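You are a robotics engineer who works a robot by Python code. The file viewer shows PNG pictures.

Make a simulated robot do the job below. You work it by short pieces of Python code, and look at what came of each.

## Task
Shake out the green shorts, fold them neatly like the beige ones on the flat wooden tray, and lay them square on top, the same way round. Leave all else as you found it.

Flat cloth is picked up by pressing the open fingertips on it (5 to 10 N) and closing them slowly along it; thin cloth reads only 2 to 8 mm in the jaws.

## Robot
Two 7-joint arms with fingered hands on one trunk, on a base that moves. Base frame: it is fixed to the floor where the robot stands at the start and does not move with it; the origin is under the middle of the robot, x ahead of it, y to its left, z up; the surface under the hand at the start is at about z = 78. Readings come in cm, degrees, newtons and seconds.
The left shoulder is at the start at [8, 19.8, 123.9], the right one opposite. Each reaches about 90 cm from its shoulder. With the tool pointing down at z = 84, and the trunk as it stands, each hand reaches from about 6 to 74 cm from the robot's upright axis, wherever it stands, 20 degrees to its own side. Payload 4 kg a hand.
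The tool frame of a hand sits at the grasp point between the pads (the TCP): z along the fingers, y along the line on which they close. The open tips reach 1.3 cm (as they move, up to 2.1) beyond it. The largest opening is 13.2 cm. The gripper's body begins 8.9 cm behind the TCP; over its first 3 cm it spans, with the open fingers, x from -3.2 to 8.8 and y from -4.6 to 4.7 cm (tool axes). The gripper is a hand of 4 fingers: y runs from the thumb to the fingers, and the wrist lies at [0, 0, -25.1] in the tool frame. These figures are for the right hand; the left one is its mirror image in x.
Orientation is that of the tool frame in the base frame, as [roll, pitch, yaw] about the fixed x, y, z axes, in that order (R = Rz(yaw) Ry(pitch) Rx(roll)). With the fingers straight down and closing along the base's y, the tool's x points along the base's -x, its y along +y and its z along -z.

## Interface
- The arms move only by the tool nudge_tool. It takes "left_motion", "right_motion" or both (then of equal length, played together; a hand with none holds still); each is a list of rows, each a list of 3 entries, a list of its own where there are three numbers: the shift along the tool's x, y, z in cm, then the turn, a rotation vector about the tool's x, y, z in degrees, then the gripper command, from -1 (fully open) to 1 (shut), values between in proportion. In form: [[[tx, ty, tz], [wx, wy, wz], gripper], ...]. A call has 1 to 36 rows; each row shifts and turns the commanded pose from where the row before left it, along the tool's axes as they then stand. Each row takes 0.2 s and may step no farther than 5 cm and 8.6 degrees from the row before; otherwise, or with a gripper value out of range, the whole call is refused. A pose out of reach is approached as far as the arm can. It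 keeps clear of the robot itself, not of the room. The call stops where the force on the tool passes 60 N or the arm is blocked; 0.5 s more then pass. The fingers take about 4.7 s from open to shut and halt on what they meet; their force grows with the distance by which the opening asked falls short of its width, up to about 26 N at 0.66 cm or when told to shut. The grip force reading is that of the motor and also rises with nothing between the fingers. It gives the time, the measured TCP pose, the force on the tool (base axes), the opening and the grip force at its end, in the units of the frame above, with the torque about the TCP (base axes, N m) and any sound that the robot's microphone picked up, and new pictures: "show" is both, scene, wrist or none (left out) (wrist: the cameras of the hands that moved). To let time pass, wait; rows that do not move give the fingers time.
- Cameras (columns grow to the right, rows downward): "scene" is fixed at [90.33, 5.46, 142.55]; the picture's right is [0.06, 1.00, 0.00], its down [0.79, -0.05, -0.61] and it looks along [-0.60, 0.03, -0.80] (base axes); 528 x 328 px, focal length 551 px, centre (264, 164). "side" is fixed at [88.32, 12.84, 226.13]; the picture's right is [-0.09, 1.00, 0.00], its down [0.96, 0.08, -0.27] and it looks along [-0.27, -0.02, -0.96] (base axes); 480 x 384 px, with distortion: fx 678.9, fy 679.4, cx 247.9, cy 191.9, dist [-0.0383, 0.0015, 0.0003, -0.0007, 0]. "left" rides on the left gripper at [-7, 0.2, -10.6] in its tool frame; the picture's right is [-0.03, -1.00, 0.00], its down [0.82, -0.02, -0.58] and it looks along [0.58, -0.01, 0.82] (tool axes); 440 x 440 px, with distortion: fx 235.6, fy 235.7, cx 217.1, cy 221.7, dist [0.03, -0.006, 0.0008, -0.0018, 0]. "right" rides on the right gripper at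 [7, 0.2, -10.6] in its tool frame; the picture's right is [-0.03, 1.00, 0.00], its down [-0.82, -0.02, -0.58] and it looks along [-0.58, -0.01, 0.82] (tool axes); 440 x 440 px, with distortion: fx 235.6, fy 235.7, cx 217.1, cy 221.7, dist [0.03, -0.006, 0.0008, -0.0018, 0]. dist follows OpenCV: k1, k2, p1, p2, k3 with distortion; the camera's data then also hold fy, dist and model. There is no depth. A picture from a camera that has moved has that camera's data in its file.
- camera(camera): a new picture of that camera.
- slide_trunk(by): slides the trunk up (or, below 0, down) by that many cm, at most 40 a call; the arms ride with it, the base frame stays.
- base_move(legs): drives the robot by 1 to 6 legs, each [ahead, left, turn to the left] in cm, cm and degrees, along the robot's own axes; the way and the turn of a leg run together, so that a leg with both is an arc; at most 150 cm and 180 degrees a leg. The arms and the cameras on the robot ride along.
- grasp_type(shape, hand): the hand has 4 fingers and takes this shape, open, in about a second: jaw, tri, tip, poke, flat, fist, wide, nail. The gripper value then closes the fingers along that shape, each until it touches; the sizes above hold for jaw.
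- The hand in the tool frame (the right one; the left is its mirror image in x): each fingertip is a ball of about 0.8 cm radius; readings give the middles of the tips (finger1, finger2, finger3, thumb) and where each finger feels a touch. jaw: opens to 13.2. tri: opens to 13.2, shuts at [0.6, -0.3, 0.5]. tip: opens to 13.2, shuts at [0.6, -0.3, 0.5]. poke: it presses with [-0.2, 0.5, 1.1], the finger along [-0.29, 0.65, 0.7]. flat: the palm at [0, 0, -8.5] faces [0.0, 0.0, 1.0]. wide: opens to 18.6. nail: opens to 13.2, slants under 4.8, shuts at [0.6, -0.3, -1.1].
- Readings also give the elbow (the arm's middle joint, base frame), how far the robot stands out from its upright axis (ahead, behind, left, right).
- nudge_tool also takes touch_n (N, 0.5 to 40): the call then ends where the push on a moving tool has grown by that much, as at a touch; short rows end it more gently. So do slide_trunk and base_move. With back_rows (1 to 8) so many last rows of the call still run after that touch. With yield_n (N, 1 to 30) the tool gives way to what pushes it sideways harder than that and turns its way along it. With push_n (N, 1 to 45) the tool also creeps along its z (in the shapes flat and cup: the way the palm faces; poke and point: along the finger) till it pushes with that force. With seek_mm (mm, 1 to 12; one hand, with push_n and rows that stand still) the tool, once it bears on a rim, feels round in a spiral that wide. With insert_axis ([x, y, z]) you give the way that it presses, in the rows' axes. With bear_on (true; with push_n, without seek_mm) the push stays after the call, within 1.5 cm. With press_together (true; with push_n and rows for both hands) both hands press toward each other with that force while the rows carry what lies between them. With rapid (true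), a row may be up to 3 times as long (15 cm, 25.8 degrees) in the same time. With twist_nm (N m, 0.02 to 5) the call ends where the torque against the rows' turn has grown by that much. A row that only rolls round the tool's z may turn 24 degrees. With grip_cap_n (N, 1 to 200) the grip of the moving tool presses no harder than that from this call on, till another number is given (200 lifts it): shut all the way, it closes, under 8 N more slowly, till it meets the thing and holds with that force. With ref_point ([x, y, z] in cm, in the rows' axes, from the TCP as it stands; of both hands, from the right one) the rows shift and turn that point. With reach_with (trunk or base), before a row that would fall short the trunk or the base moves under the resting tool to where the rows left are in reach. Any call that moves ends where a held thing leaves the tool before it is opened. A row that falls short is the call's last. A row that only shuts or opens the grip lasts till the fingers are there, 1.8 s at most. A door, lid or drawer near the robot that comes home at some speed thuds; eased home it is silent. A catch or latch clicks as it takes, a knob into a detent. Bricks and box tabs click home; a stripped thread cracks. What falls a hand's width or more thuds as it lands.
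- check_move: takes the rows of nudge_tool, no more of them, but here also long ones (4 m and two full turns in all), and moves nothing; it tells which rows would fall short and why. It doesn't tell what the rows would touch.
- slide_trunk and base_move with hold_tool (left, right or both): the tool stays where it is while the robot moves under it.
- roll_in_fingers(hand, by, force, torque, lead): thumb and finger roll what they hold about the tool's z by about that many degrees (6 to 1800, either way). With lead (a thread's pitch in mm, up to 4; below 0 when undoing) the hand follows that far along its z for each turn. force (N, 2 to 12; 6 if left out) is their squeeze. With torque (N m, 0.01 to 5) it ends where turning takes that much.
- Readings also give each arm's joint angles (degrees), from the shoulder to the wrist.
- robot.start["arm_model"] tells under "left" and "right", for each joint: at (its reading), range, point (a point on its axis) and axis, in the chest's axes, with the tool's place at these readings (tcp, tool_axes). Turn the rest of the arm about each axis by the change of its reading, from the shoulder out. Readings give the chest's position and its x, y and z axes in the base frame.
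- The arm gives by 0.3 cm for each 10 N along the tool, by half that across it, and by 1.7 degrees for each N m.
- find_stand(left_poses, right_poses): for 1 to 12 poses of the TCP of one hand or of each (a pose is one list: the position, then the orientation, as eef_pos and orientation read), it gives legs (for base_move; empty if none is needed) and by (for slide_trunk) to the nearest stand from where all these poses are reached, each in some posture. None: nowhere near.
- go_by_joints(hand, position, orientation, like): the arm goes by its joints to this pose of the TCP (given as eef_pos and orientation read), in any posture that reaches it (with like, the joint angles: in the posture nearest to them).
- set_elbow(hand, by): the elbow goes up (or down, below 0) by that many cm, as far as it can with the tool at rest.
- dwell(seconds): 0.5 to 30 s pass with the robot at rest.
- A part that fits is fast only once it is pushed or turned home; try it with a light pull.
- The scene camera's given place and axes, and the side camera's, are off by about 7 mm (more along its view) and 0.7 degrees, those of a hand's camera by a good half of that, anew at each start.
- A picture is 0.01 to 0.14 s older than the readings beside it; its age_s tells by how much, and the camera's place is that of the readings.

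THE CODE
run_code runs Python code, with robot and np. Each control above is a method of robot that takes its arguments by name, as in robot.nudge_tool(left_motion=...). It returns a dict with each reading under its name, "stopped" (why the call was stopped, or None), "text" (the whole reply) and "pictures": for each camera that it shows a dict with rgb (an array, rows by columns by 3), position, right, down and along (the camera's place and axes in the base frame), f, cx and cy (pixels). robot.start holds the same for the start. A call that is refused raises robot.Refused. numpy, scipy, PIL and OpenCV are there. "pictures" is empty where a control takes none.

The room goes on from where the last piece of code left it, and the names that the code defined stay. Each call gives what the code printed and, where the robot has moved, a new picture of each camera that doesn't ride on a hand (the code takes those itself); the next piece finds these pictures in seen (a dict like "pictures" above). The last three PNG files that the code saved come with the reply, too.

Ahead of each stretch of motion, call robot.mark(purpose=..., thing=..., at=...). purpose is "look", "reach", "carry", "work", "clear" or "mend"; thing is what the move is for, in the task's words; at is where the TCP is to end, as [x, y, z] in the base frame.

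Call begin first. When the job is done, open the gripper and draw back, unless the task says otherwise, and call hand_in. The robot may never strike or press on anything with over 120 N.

Request:
begin()

```text
The code runs in /workdir/runs/start0.
time_s: 0.0
left_eef_pos: [39.58, 23.35, 90.03]
left_orientation: [179.9, 0.0, -179.9]
left_wrist_force: [0.0, 0.0, 0.0]
left_wrist_torque: [0.0, 0.0, 0.0]
left_opening: 13.2
left_grasp_force: 0.0
left_shape: jaw
left_fingertips: [[-1.78, 7.43, 0.49], [1.81, 7.36, 0.51], [1.82, -7.42, 0.38], [-1.77, -7.38, 0.51]]
left_joint angles: [6.4, -45.8, 95.2, 68.8, 74.1, -163.9, 157.9]
left_elbow: [11.0, 20.1, 104.0]
right_eef_pos: [38.29, -6.39, 89.98]
right_orientation: [180.0, -0.2, -179.9]
right_wrist_force: [0.0, 0.0, 0.0]
right_wrist_torque: [0.0, 0.0, 0.0]
right_opening: 13.2
right_grasp_force: 0.1
right_shape: jaw
right_fingertips: [[1.78, 7.4, 0.54], [-1.84, 7.4, 0.5], [-1.78, -7.32, 0.51], [1.81, -7.38, 0.51]]
right_joint angles: [-23.8, -41.5, 94.2, 65.2, 105.9, 163.9, 39.6]
right_elbow: [12.0, -18.0, 104.0]
trunk travel left (down, up): [-64.9, 19.1]
robot x, y, heading: [-0.11, 0.26, 0.1]
stands out: [49.0, 28.0, 32.0, 32.0]
chest position: [0.14, 0.04, 123.91]
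chest axes: [[1.0, 0.0, -0.0012], [0.0, 1.0, -0.0003], [0.0012, 0.0003, 1.0]]
at 0 s; pictures: scene, side
```

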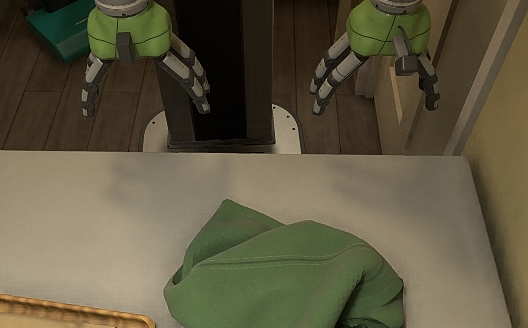

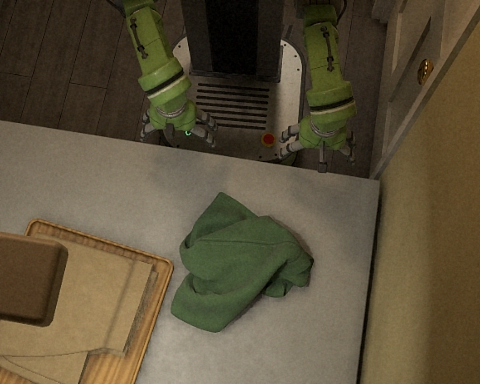

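```python
import numpy as np, cv2
from PIL import Image
print(robot.start.keys())
print(robot.start['text'])
def save(p,name,s=2):
    im=Image.fromarray(np.asarray(p['rgb']).astype(np.uint8))
    im=im.resize((int(im.width*s),int(im.height*s)),Image.LANCZOS); im.save(name)
P={}
for c in ['scene','side','left','right']:
    r=robot.camera(camera=c)
    P[c]=r['pictures'][c]
    print(c,{k:v for k,v in P[c].items() if k!='rgb'})
save(P['side'],'side.png',3)
save(P['left'],'left.png',2)
save(P['right'],'right.png',2)
print(robot.start['arm_model'])
```

```text
dict_keys(['stopped', 'text', 'time_s', 'left_eef_pos', 'left_orientation', 'left_wrist_force', 'left_wrist_torque', 'left_opening', 'left_grasp_force', 'left_shape', 'left_fingertips', 'left_joint angles', 'left_elbow', 'right_eef_pos', 'right_orientation', 'right_wrist_force', 'right_wrist_torque', 'right_opening', 'right_grasp_force', 'right_shape', 'right_fingertips', 'right_joint angles', 'right_elbow', 'trunk travel left (down, up)', 'robot x, y, heading', 'stands out', 'chest position', 'chest axes', 'pictures', 'arm_model'])
time_s: 0.0
left_eef_pos: [39.58, 23.35, 90.03]
left_orientation: [179.9, 0.0, -179.9]
left_wrist_force: [0.0, 0.0, 0.0]
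left_wrist_torque: [0.0, 0.0, 0.0]
left_opening: 13.2
left_grasp_force: 0.0
left_shape: jaw
left_fingertips: [[-1.78, 7.43, 0.49], [1.81, 7.36, 0.51], [1.82, -7.42, 0.38], [-1.77, -7.38, 0.51]]
left_joint angles: [6.4, -45.8, 95.2, 68.8, 74.1, -163.9, 157.9]
left_elbow: [11.0, 20.1, 104.0]
right_eef_pos: [38.29, -6.39, 89.98]
right_orientation: [180.0, -0.2, -179.9]
right_wrist_force: [0.0, 0.0, 0.0]
right_wrist_torque: [0.0, 0.0, 0.0]
right_opening: 13.2
right_grasp_force: 0.1
right_shape: jaw
right_fingertips: [[1.78, 7.4, 0.54], [-1.84, 7.4, 0.5], [-1.78, -7.32, 0.51], [1.81, -7.38, 0.51]]
right_joint angles: [-23.8, -41.5, 94.2, 65.2, 105.9, 163.9, 39.6]
right_elbow: [12.0, -18.0, 104.0]
trunk travel left (down, up): [-64.9, 19.1]
robot x, y, heading: [-0.11, 0.26, 0.1]
stands out: [49.0, 28.0, 32.0, 32.0]
chest position: [0.14, 0.04, 123.91]
chest axes: [[1.0, 0.0, -0.0012], [0.0, 1.0, -0.0003], [0.0012, 0.0003, 1.0]]
scene {'position': array([ 90.33,   5.46, 142.55]), 'right': array([0.0574, 0.9983, 0.    ]), 'down': array([ 0.7949, -0.0457, -0.6051]), 'along': array([-0.6041,  0.0348, -0.7962]), 'f': 550.8, 'cx': 264.0, 'cy': 164.0, 'age_s': 0.107}
side {'position': array([ 88.32,  12.84, 226.13]), 'right': array([-0.0866,  0.9962,  0.    ]), 'down': array([ 0.9587,  0.0833, -0.2721]), 'along': array([-0.2711, -0.0236, -0.9623]), 'f': 678.9, 'cx': 247.9, 'cy': 191.9, 'fy': 679.4, 'dist': array([-0.0383,  0.0015,  0.0003, -0.0007,  0.    ]), 'model': 'radial', 'age_s': 0.067}
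left {'position': array([ 46.56,  23.57, 100.7 ]), 'right': array([ 2.690e-02, -9.996e-01, -7.000e-04]), 'down': array([-0.816 , -0.0224,  0.5776]), 'along': array([-0.5774, -0.0149, -0.8163]), 'f': 235.6, 'cx': 217.1, 'cy': 221.7, 'fy': 235.7, 'dist': array([ 0.03  , -0.006 ,  0.0008, -0.0018,  0.    ]), 'model': 'radial', 'age_s': 0.027}
right {'position': array([ 31.31,  -6.29, 100.6 ]), 'right': array([0.0244, 0.9997, 0.    ]), 'down': array([ 0.8184, -0.02  ,  0.5744]), 'along': array([ 0.5742, -0.014 , -0.8186]), 'f': 235.6, 'cx': 217.1, 'cy': 221.7, 'fy': 235.7, 'dist': array([ 0.03  , -0.006 ,  0.0008, -0.0018,  0.    ]), 'model': 'radial', 'age_s': 0.045}
{'left': {'at': [6.41, -45.83, 95.16, 68.82, 74.14, -163.92, 157.86], 'range': [[-107.0, 107.0], [-66.0, 124.0], [-26.0, 95.0], [2.0, 147.0], [-164.0, 164.0], [-164.0, 164.0], [-172.0, 172.0]], 'point': [[7.85, 19.71, 10.03], [7.86, 19.72, 0.03], [-4.1, 18.38, -11.69], [10.9, 20.06, -19.88], [21.14, 21.21, -18.44], [39.31, 23.25, -8.63], [39.33, 23.27, -15.63]], 'axis': [[-0.0012, -0.0003, 1.0], [0.1117, -0.9937, -0.0002], [0.1117, -0.9937, -0.0002], [0.1117, -0.9937, -0.0002], [-0.8757, -0.0983, -0.4728], [-0.8029, -0.3284, 0.4975], [-0.0026, -0.0018, 1.0]], 'slides': [False, False, False, False, False, False, False], 'tcp': [39.38, 23.3, -33.76], 'tool_axes': [[-1.0, -0.0015, -0.0026], [-0.0015, 1.0, 0.0018], [0.0026, 0.0018, -1.0]]}, 'right': {'at': [-23.76, -41.54, 94.24, 65.25, 105.9, 163.9, 39.55], 'range': [[-107.0, 107.0], [-66.0, 124.0], [-26.0, 95.0], [2.0, 147.0], [-164.0, 164.0], [-164.0, 164.0], [-172.0, 172.0]], 'point': [[7.85, -19.79, 10.02], [7.86, -19.79, 0.02], [-2.32, -24.27, -12.57], [11.91, -18.01, -19.86], [21.35, -13.85, -18.45], [38.11, -6.47, -8.7], [38.11, -6.46, -15.7]], 'axis': [[0.0012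, 0.0003, -1.0], [0.403, -0.9152, 0.0002], [0.403, -0.9152, 0.0002], [0.403, -0.9152, 0.0002], [0.8079, 0.3558, 0.4698], [0.6666, 0.5526, -0.5003], [-0.0011, 0.0012, -1.0]], 'slides': [False, False, False, False, False, False, False], 'tcp': [38.09, -6.44, -33.84], 'tool_axes': [[-1.0, -0.0009, 0.0011], [-0.0009, 1.0, 0.0012], [-0.0011, 0.0012, -1.0]]}}
at 0 s; pictures: side.png, left.png, right.png
```

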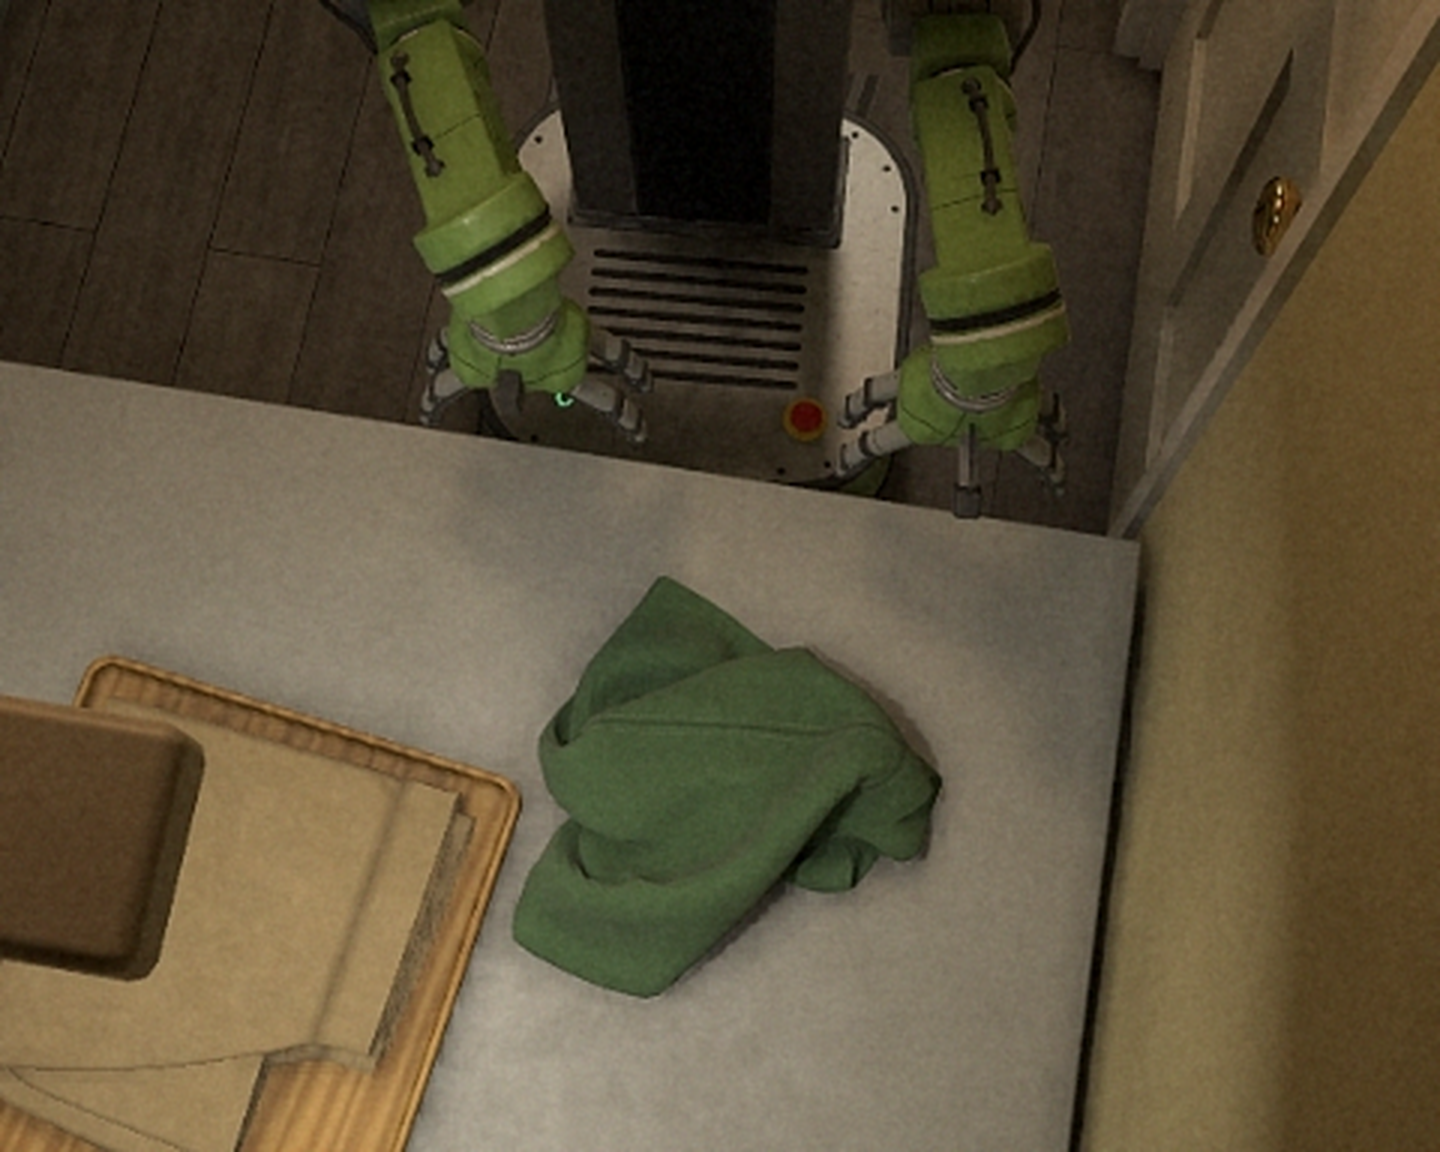

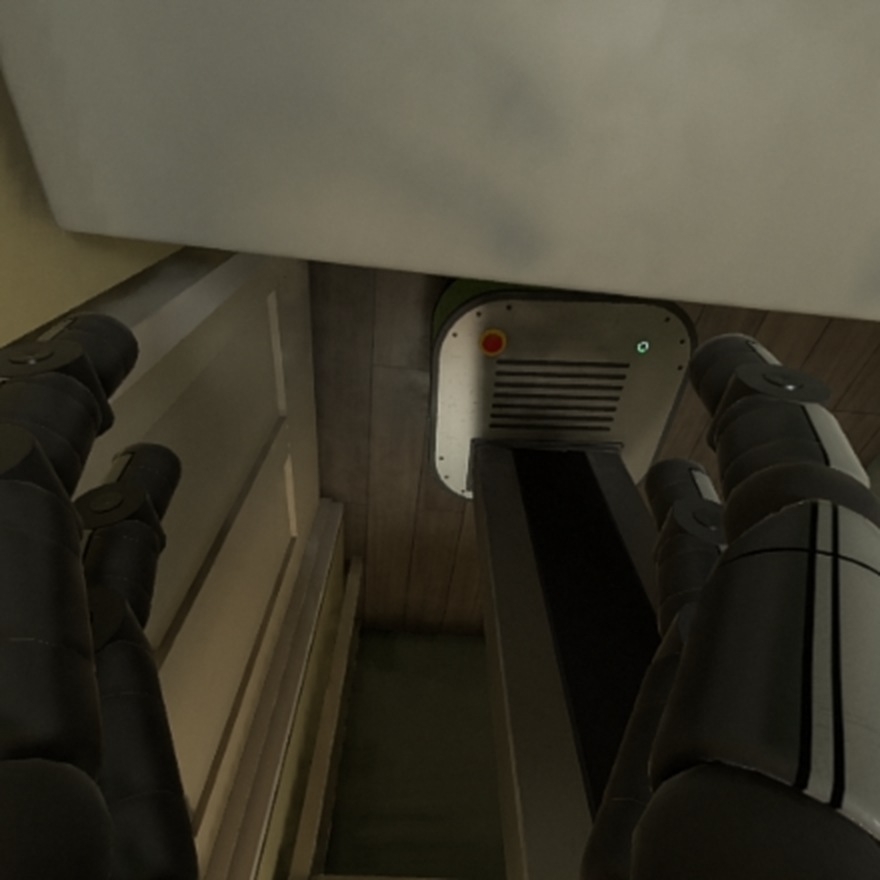

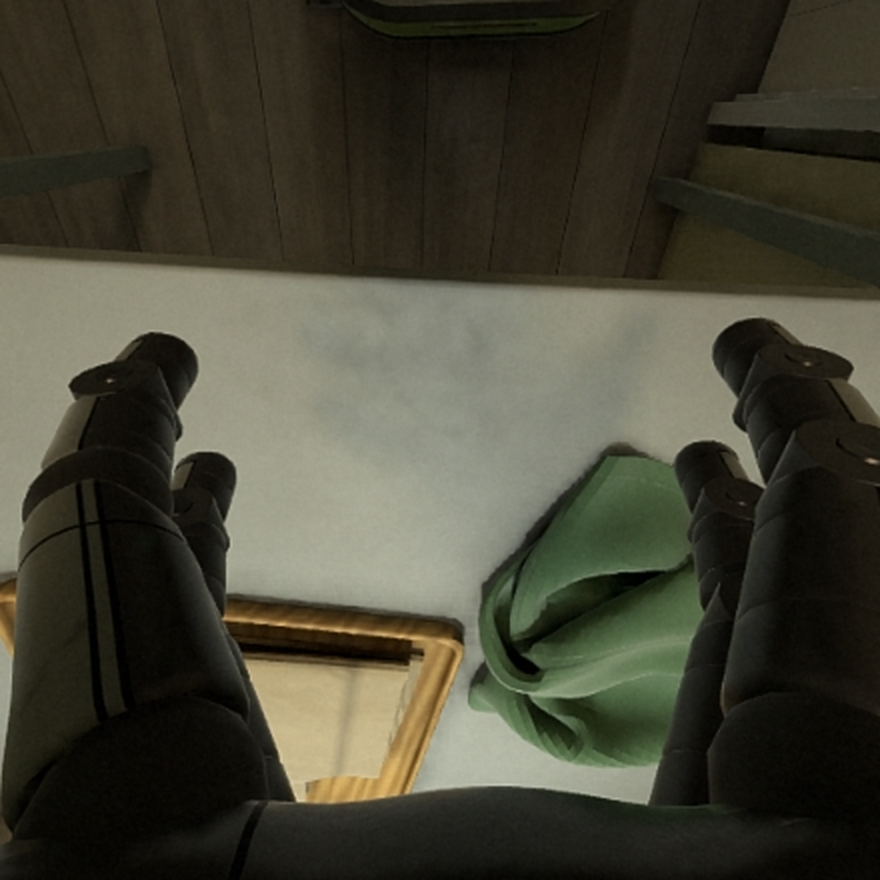

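```python
def proj(p,X):
    X=np.asarray(X,float); d=X-np.asarray(p['position'])
    x=d@np.asarray(p['right']); y=d@np.asarray(p['down']); z=d@np.asarray(p['along'])
    x=x/z; y=y/z
    if 'dist' in p and p['dist'] is not None:
        k1,k2,p1,p2,k3=p['dist']; r2=x*x+y*y
        rad=1+k1*r2+k2*r2**2+k3*r2**3
        x,y=x*rad+2*p1*x*y+p2*(r2+2*x*x), y*rad+p1*(r2+2*y*y)+2*p2*x*y
    u=p['cx']+p['f']*x; v=p['cy']+p.get('fy',p['f'])*y
    u=np.where(z>0,u,-1e4)
    return np.stack([u,v],-1)
def ray(p,u,v):
    K=np.array([[p['f'],0,p['cx']],[0,p.get('fy',p['f']),p['cy']],[0,0,1]])
    d=np.asarray(p.get('dist',np.zeros(5)),float)
    xy=cv2.undistortPoints(np.array([[[u,v]]],float),K,d)[0,0]
    r=xy[0]*np.asarray(p['right'])+xy[1]*np.asarray(p['down'])+np.asarray(p['along'])
    return np.asarray(p['position']),r/np.linalg.norm(r)
def hit(p,u,v,z=78):
    o,r=ray(p,u,v); return o+r*(z-o[2])/r[2]
def tri(obs):
    A=np.zeros((3,3));b=np.zeros(3);R=[]
    for p,u,v in obs:
        o,r=ray(p,u,v); M=np.eye(3)-np.outer(r,r);A+=M;b+=M@o;R.append((o,M))
    X=np.linalg.solve(A,b); return X,[float(np.linalg.norm(M@(X-o))) for o,M in R]
def ortho(p,name,x0=30,x1=100,y0=-55,y1=45,z=78,s=12,grid=True,gain=1.3,gs=10):
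    # picture: rows = x growing downward, columns = y growing rightward (like the fixed cameras)
    xs=x0+np.arange(int((x1-x0)*s))/s; ys=y0+np.arange(int((y1-y0)*s))/s
    X,Y=np.meshgrid(xs,ys,indexing='ij'); W=np.stack([X,Y,np.full_like(X,z)],-1)
    uv=proj(p,W).astype(np.float32)
    im=cv2.remap(np.asarray(p['rgb']).astype(np.uint8),uv[...,0],uv[...,1],cv2.INTER_CUBIC)
    im=np.clip(im.astype(float)*gain,0,255).astype(np.uint8); im=np.ascontiguousarray(im)
    if grid:
        ov=im.copy()
        for x in range(int(np.ceil(x0/gs)*gs),int(x1),gs):
            cv2.line(ov,(0,int((x-x0)*s)),(im.shape[1],int((x-x0)*s)),(255,255,255),1)
        for y in range(int(np.ceil(y0/gs)*gs),int(y1),gs):
            cv2.line(ov,(int((y-y0)*s),0),(int((y-y0)*s),im.shape[0]),(255,255,255),1)
        im=cv2.addWeighted(ov,0.25,im,0.75,0)
        for x in range(int(np.ceil(x0/gs)*gs),int(x1),gs): cv2.putText(im,f'x{x}',(2,int((x-x0)*s)-2),0,0.45,(255,255,0),1)
        for y in range(int(np.ceil(y0/gs)*gs),int(y1),gs): cv2.putText(im,f'y{y}',(int((y-y0)*s)+2,12),0,0.45,(255,255,0),1)
    if name: Image.fromarray(im).save(name)
    return im
ortho(P['side'],'o1.png');ortho(P['scene'],'o2.png');ortho(P['right'],'o3.png',x1=130,y0=-70,s=9)
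```

```text
at 0 s; pictures: o1.png, o2.png, o3.png
```

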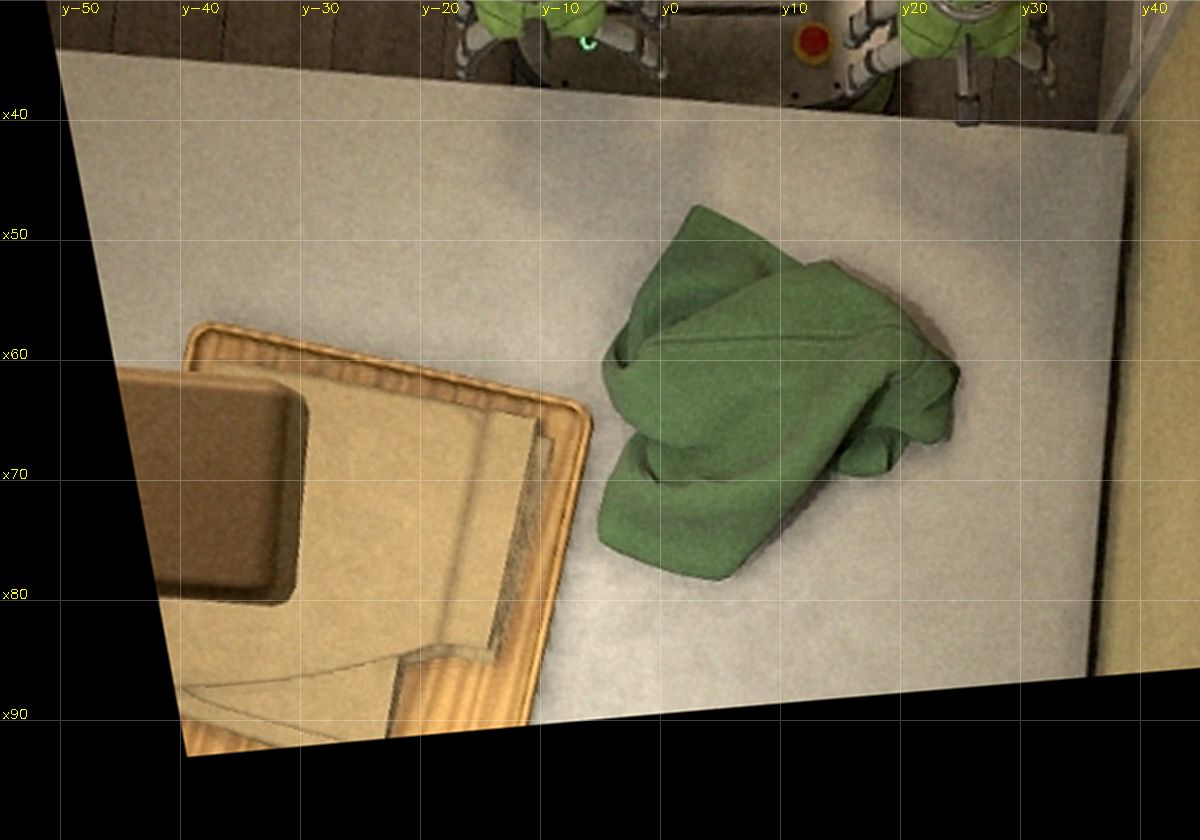

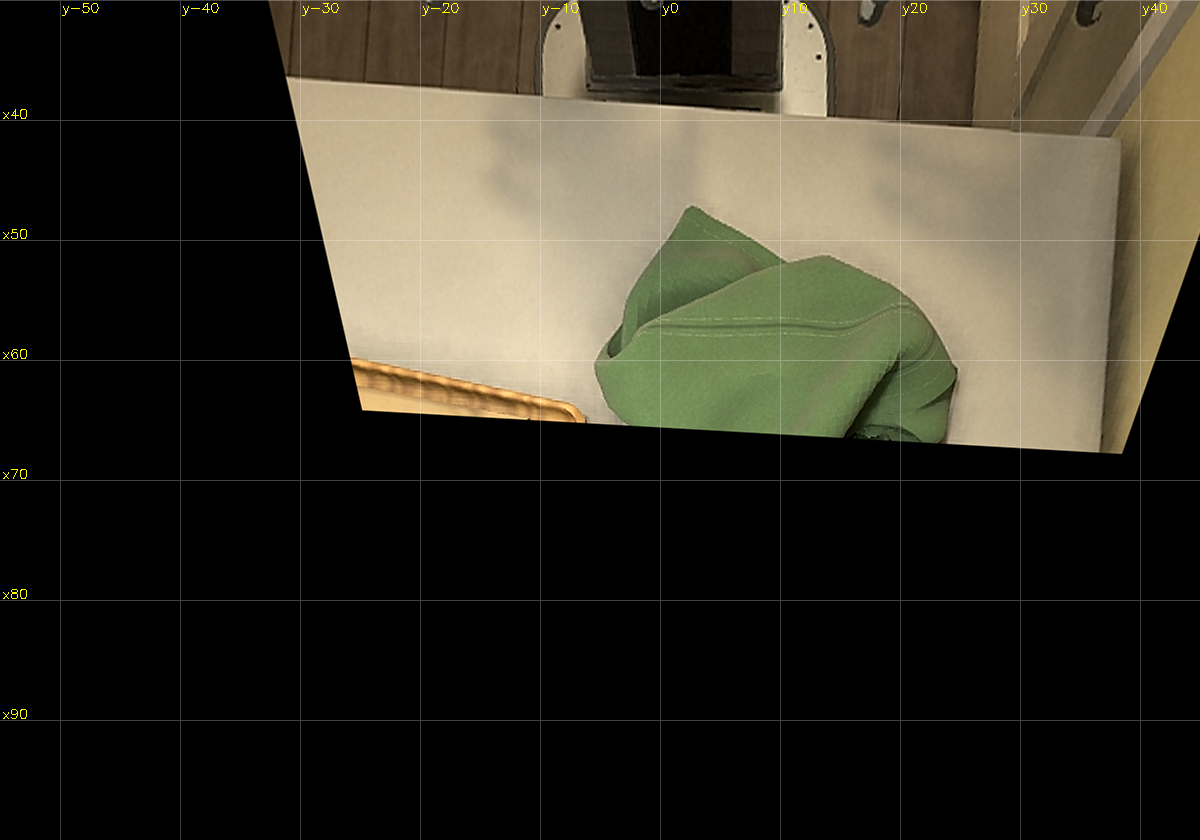

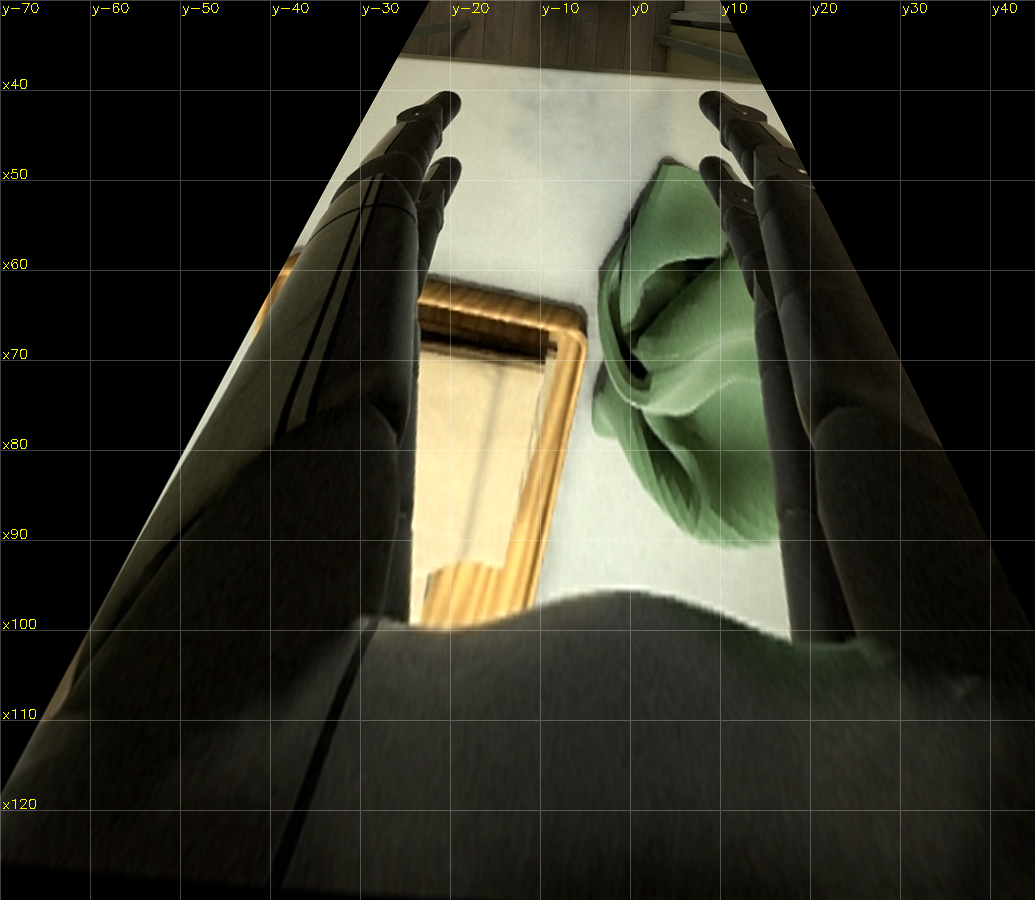

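```python
def avg(c,n=8):
    ps=[robot.camera(camera=c)['pictures'][c] for i in range(n)]
    p=dict(ps[-1]); p['rgb']=np.mean([np.asarray(q['rgb'],float) for q in ps],0)
    return p
def crop(p,name,u0,v0,u1,v1,s=5,gain=1.4,gamma=1.0):
    a=np.asarray(p['rgb'],np.float32)[v0:v1,u0:u1]
    a=cv2.resize(a,None,fx=s,fy=s,interpolation=cv2.INTER_CUBIC)
    a=np.clip(a*gain/255,0,1)**gamma*255
    Image.fromarray(a.astype(np.uint8)).save(name)
S0=avg('side',10); C0=avg('scene',6); R0=avg('right',4)
print(np.abs(S0['rgb']-P['side']['rgb']).mean())
crop(S0,'a.png',0,205,190,384,6,1.5)
crop(S0,'b.png',160,180,330,345,7,2.0)
crop(C0,'c.png',150,185,420,328,5,1.7)
print('leg',hit(P['right'],70,90,0),hit(P['right'],68,76,0),hit(P['right'],330,95,0))
print(robot.camera(camera='side')['text'])
```

```text
2.122145905671296
leg [ 4.10701726e+01 -6.08038661e+01  1.42108547e-14] [ 36.72657799 -59.78914585   0.        ] [44.76654372 35.88702065  0.        ]
taken
at 0 s; pictures: a.png, b.png, c.png
```

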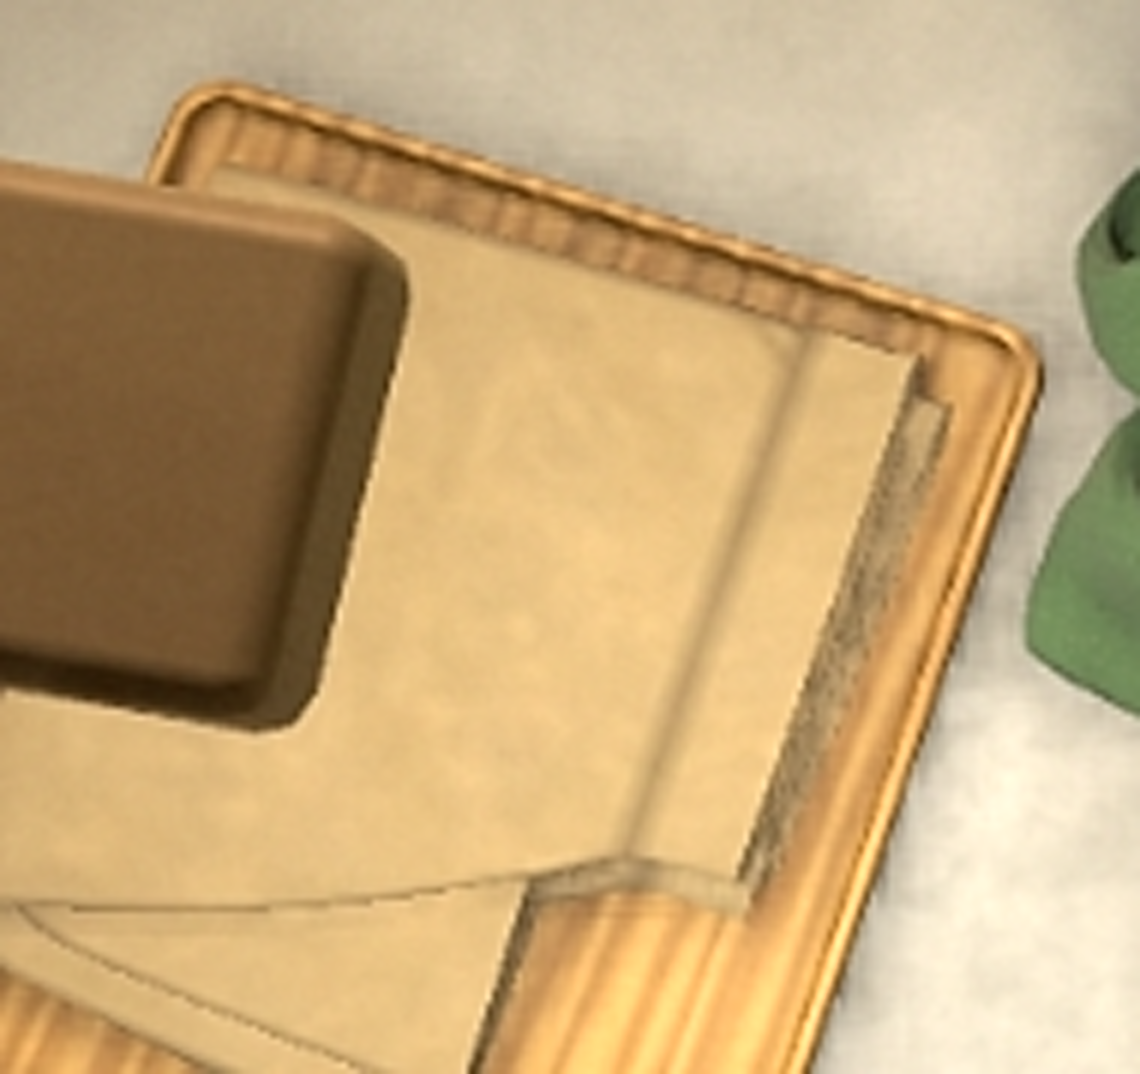

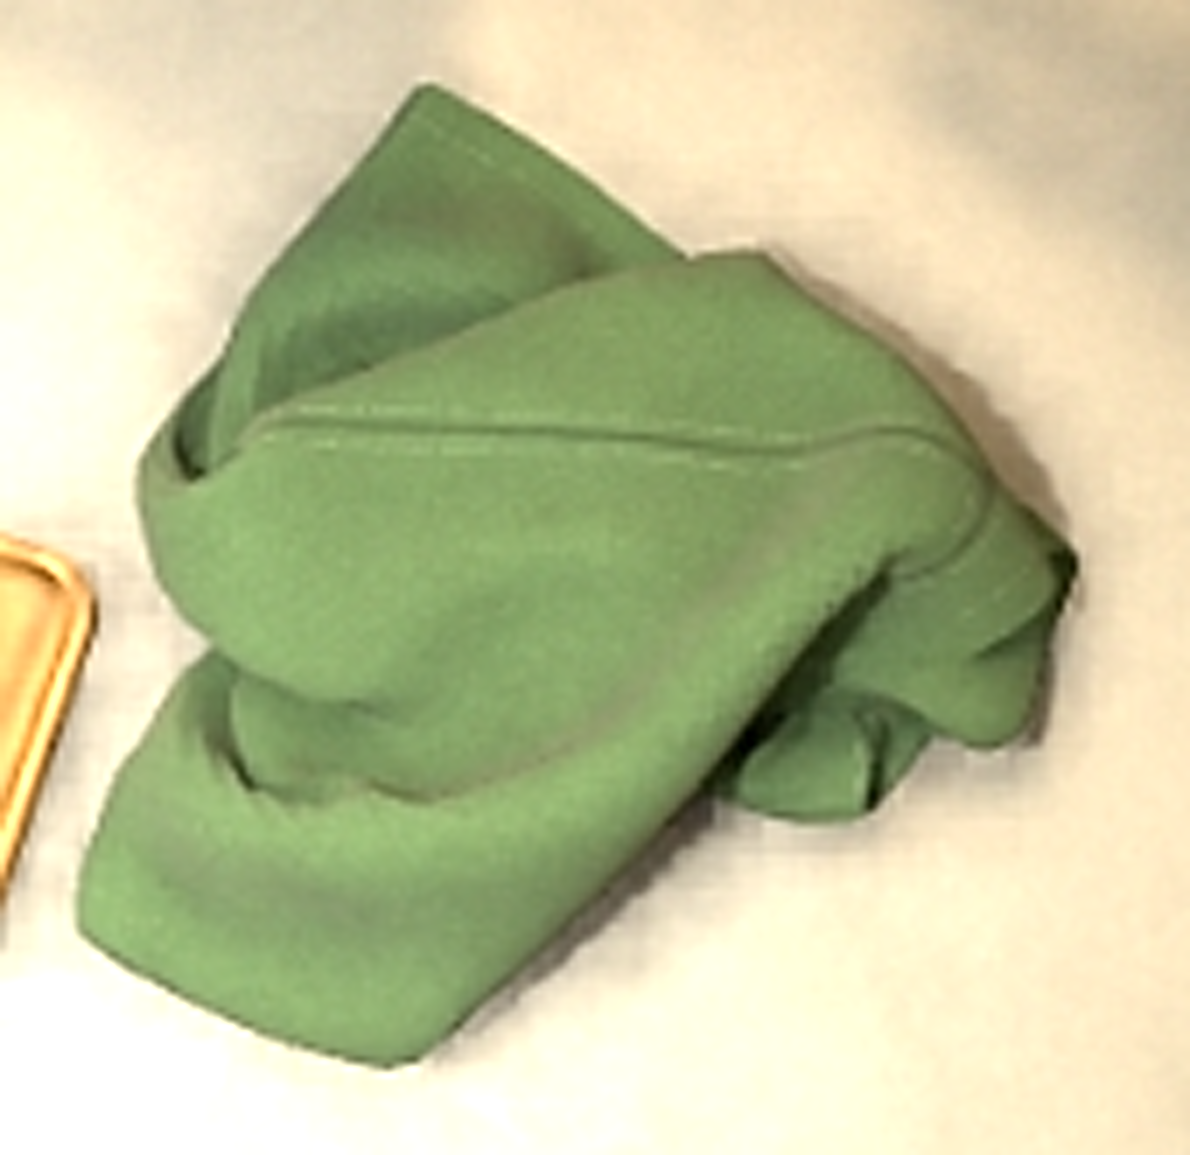

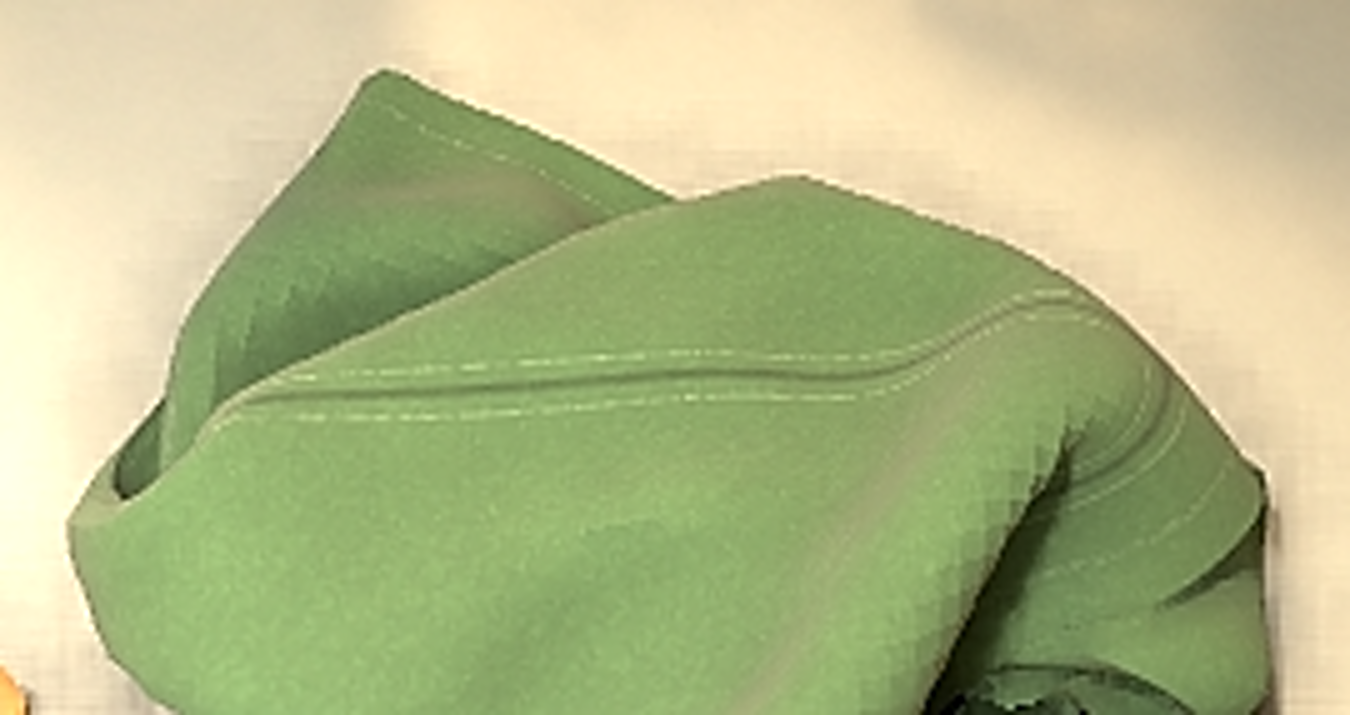

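```python
crop(R0,'a.png',220,205,365,400,6,1.6,0.8)
crop(R0,'b.png',95,285,245,415,7,1.2,1.0)
ortho(C0,'c.png',x0=42,x1=70,y0=-10,y1=30,z=83,s=30,gain=1.6,gs=5)
# corner of hem
print(tri([(S0,160+428/7-.5,180+86/7-.5),(C0,150+385/5-.5,185+70/5-.5),(R0,305,228)]))
print(tri([(S0,160+755/7-.5,180+254/7-.5),(C0,150+798/5-.5,185+177/5-.5)]))
print(tri([(S0,160+890/7-.5,180+430/7-.5),(C0,150+1050/5-.5,185+298/5-.5)]))
print(tri([(S0,160+260/7-.5,180+430/7-.5),(C0,150+240/5-.5,185+400/5-.5)]))
print(tri([(S0,160+1075/7-.5,180+560/7-.5),(C0,150+1265/5-.5,185+480/5-.5)]))
print('table corner',tri([(S0,1138/3,542/3),(C0,466,156),(P['left'],31,115)]))
```

```text
(array([47.54340031,  3.03706681, 79.02116486]), [0.17598147066822104, 0.3962036072667769, 0.26086979828974355])
(array([51.95910682, 13.89082467, 79.01991358]), [0.1511387415188059, 0.15113874151880324])
(array([58.42188162, 18.68877769, 83.76721609]), [0.17630929416392596, 0.17630929416391986])
(array([59.9209109 , -0.66530899, 83.38727445]), [0.013164333343605833, 0.013164333343608647])
(array([60.67709487, 24.90622193, 77.51456295]), [0.01674395650653653, 0.016743956506534687])
table corner (array([41.76412869, 38.64198072, 78.76630735]), [0.19012215439866145, 0.6047462159792435, 0.49300787398038437])
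at 0 s; pictures: a.png, b.png, c.png
```

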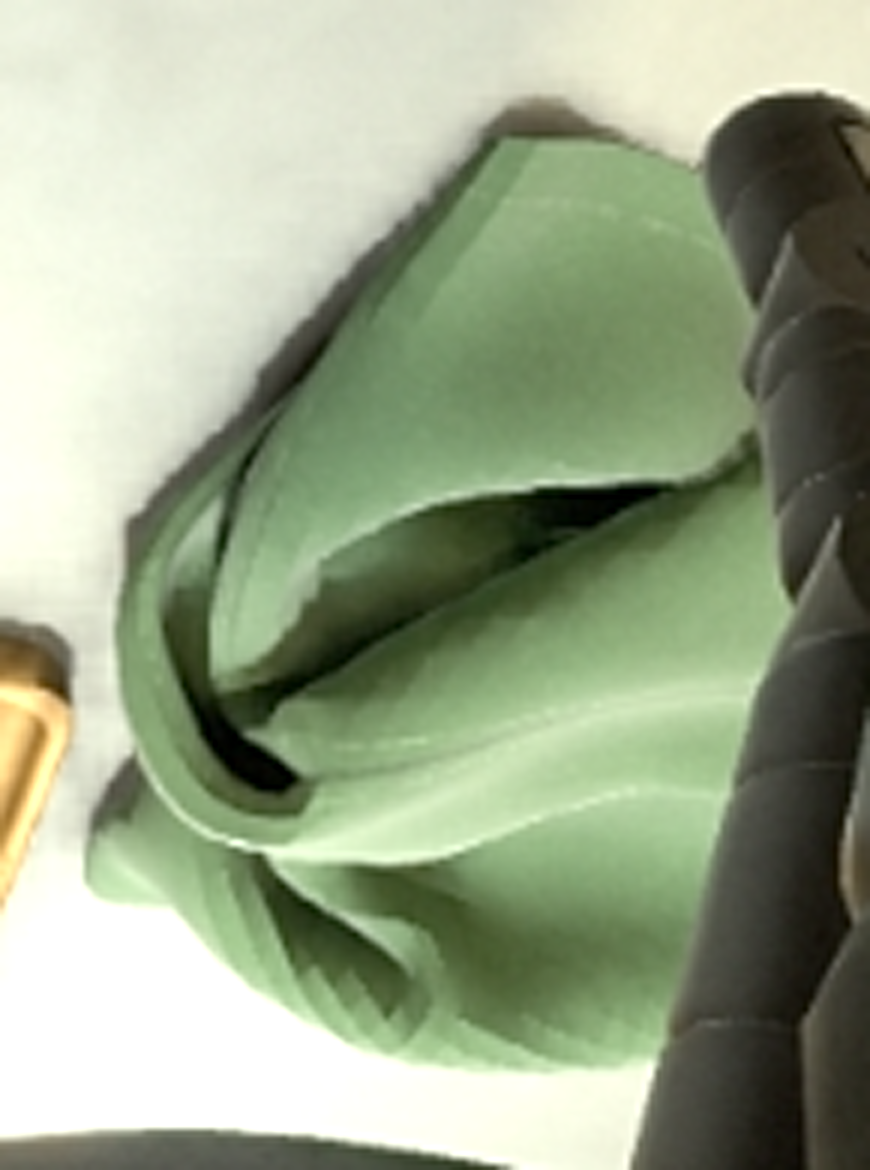

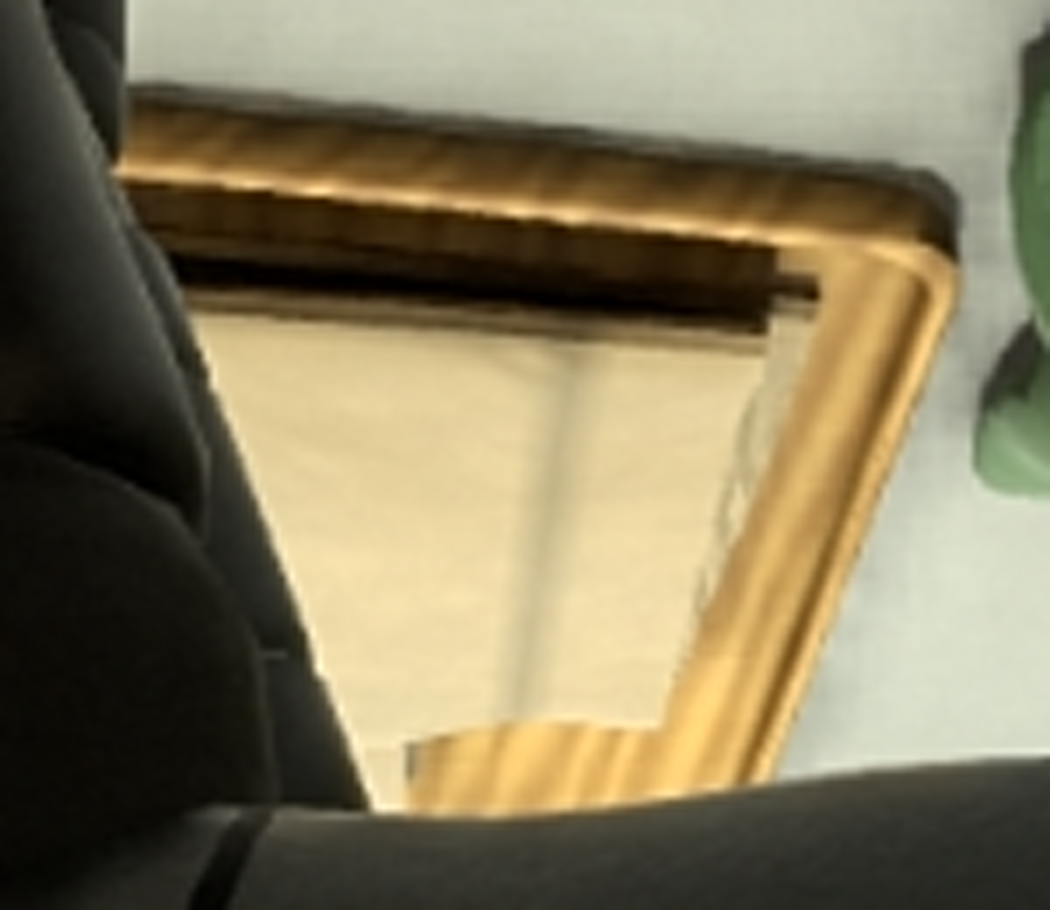

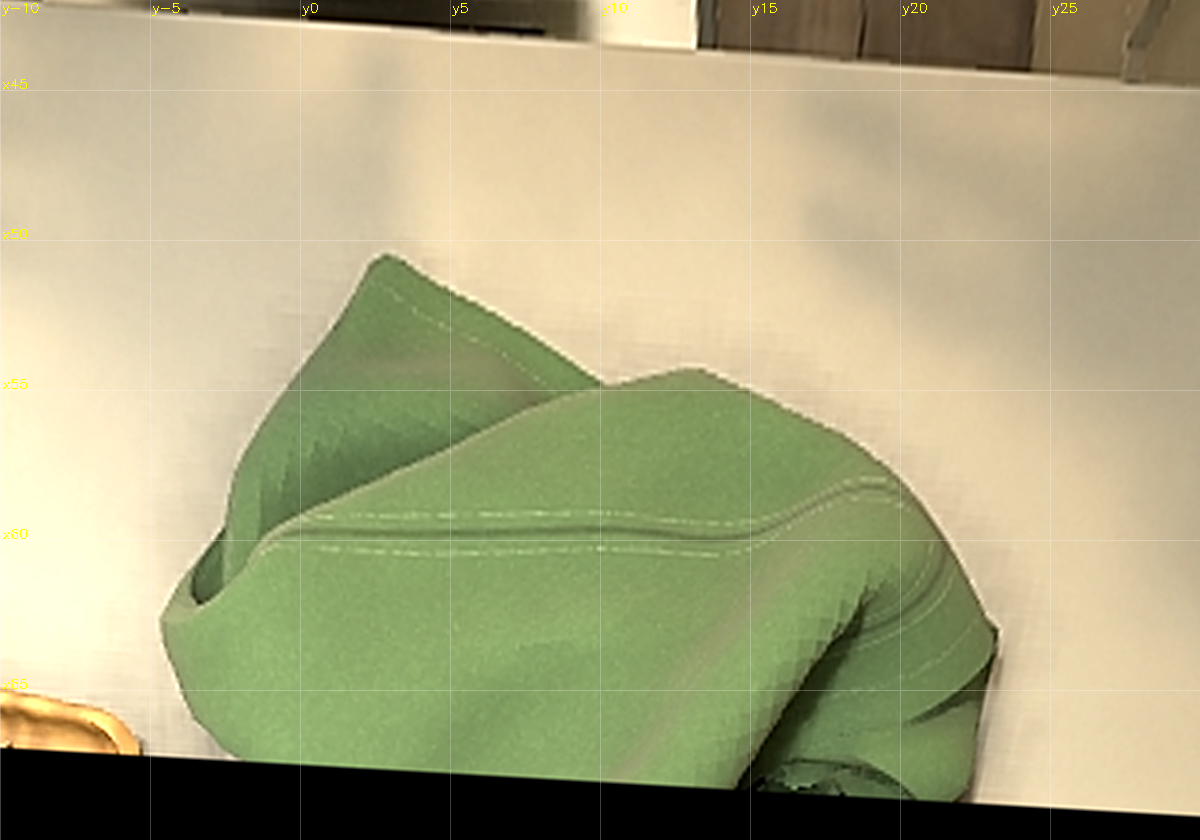

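```python
from scipy.spatial.transform import Rotation as Rot, Slerp
from scipy.interpolate import PchipInterpolator
ST=dict(robot.start)
G={'left':-1.0,'right':-1.0}
def upd(r):
    global ST
    for k,v in r.items():
        if k!='pictures': ST[k]=v
    return r
def pose(h):
    return np.array(ST[h+'_eef_pos'],float), Rot.from_euler('xyz',ST[h+'_orientation'],degrees=True)
def RZ(z,y):
    z=np.array(z,float); z/=np.linalg.norm(z); y=np.array(y,float); y=y-z*(y@z); y/=np.linalg.norm(y)
    return Rot.from_matrix(np.stack([np.cross(y,z),y,z],1))
def down(ydeg):  # fingers down; tool y points along this heading
    a=np.radians(ydeg); return RZ([0,0,-1],[np.cos(a),np.sin(a),0])
def rb(axis,deg):
    a=np.array(axis,float); return Rot.from_rotvec(a/np.linalg.norm(a)*np.radians(deg))
def gop(cm): return float(np.clip(1-2*cm/13.2,-1,1))
def dense(h,wps,start=None,N=400):
    p0,R0_=start if start is not None else pose(h)
    Ps=[p0];Rs=[R0_];gs=[G[h]]
    for w in wps:
        Ps.append(np.array(w[0],float) if w[0] is not None else Ps[-1])
        Rs.append(w[1] if len(w)>1 and w[1] is not None else Rs[-1])
        gs.append(w[2] if len(w)>2 and w[2] is not None else gs[-1])
    return np.array(Ps),Rs,gs
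def plan(L=None,R=None,step=4.0,ang=7.5,n=None,ease=True,smooth=True,start=None):
    W={h:dense(h,w,start=(start or {}).get(h)) for h,w in (('left',L),('right',R)) if w}
    def seg(Ps,Rs): return np.array([max(np.linalg.norm(Ps[i+1]-Ps[i])/step,np.degrees((Rs[i].inv()*Rs[i+1]).magnitude())/ang,1e-3) for i in range(len(Ps)-1)])
    sg={h:seg(W[h][0],W[h][1]) for h in W}
    if len(sg)==2 and len(sg['left'])==len(sg['right']):
        m=np.maximum(sg['left'],sg['right']); sg={h:m for h in sg}
    tot=max(s.sum() for s in sg.values())
    if n is None: n=max(1,int(np.ceil(tot+(1.5 if ease and tot>1 else 0))))
    while True:
        w=np.ones(n)
        if ease and n>=4: w[0]=w[-1]=0.45; w[1]=w[-2]=0.85
        t=np.concatenate([[0],np.cumsum(w)])/w.sum(); t[-1]=1
        out={};ok=True
        for h,(Ps,Rs,gs) in W.items():
            k=np.concatenate([[0],np.cumsum(sg[h])]);k/=k[-1]
            pp=PchipInterpolator(k,Ps)(t) if smooth and len(k)>2 else np.stack([np.interp(t,k,Ps[:,i]) for i in range(3)],1)
            rr=Slerp(k,Rot.concatenate(Rs))(np.clip(t,0,1))
            rows=[]
            for i in range(n):
                d=rr[i].inv().apply(pp[i+1]-pp[i]); a=np.degrees((rr[i].inv()*rr[i+1]).as_rotvec())
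                if np.linalg.norm(d)>4.95 or np.linalg.norm(a)>8.5: ok=False
                j=min(np.searchsorted(k,t[i+1]-1e-9),len(k)-1)
                rows.append([d.tolist(),a.tolist(),float(gs[j])])
            out[h+'_motion']=rows
        if ok: return out
        n+=1
def show(r=None):
    for h in ('left','right'):
        p,R=pose(h);M=R.as_matrix()
        print(h,'p',p.round(2),'z',M[:,2].round(2),'y',M[:,1].round(2),'open',ST[h+'_opening'],'gf',ST[h+'_grasp_force'],'F',ST[h+'_wrist_force'],'J',ST[h+'_joint angles'])
    print('t',ST['time_s'],'stopped',ST['stopped'],'base',ST['robot x, y, heading'],'chest',ST['chest position'])
    if r is not None:
        for l in r['text'].split('\n'):
            if not any(l.startswith(k) for k in ('left_','right_','time_s','trunk travel','robot x','stands out','chest ')): print('  >',l)
def run(rows,**kw):
    n=len(next(iter(rows.values()))); r=None
    for i in range(0,n,36):
        r=upd(robot.nudge_tool(**{k:v[i:i+36] for k,v in rows.items()},**kw))
        for k,v in rows.items(): G[k[:-7]]=v[min(i+35,n-1)][2]
        if r['stopped']: break
    return r
def chk(rows):
    n=len(next(iter(rows.values())))
    r=robot.check_move(**{k:v[:36] for k,v in rows.items()}); print(n,'rows:',r['text'])
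def snap(c): return robot.camera(camera=c)['pictures'][c]
RL=down(75); RR=rb([0,1,0],-42)*down(90)
rows=plan(L=[([50,22,98],None),([67,19,99],RL)],R=[([48,-25,113],RR)])
chk(rows)
```

```text
10 rows: left hand would fall short: row 1, 2, 3, 4 (row 1: joint 3, 6 at its end (1 is at the shoulder); short by 1.5 cm and 0.0 degrees; another posture of the arm reaches the last pose; with reach_with the robot looks for a place from which the rows are in reach)
right hand would fall short: row 3 (row 3: joint 3, 6 at its end (1 is at the shoulder); short by 2.6 cm and 3.0 degrees; another posture of the arm reaches the last pose; with reach_with the robot looks for a place from which the rows are in reach)
left fingertips at the last pose, as now bent (base frame): [[70.5, 25.7, 98.6], [67.1, 26.6, 98.6], [63.2, 12.3, 98.6], [66.7, 11.4, 98.6]]
right fingertips at the last pose, as now bent (base frame): [[46.9, -17.7, 111.5], [49.5, -17.7, 113.9], [49.5, -32.5, 113.9], [46.9, -32.5, 111.5]]
at 0 s; pictures: scene, side
```

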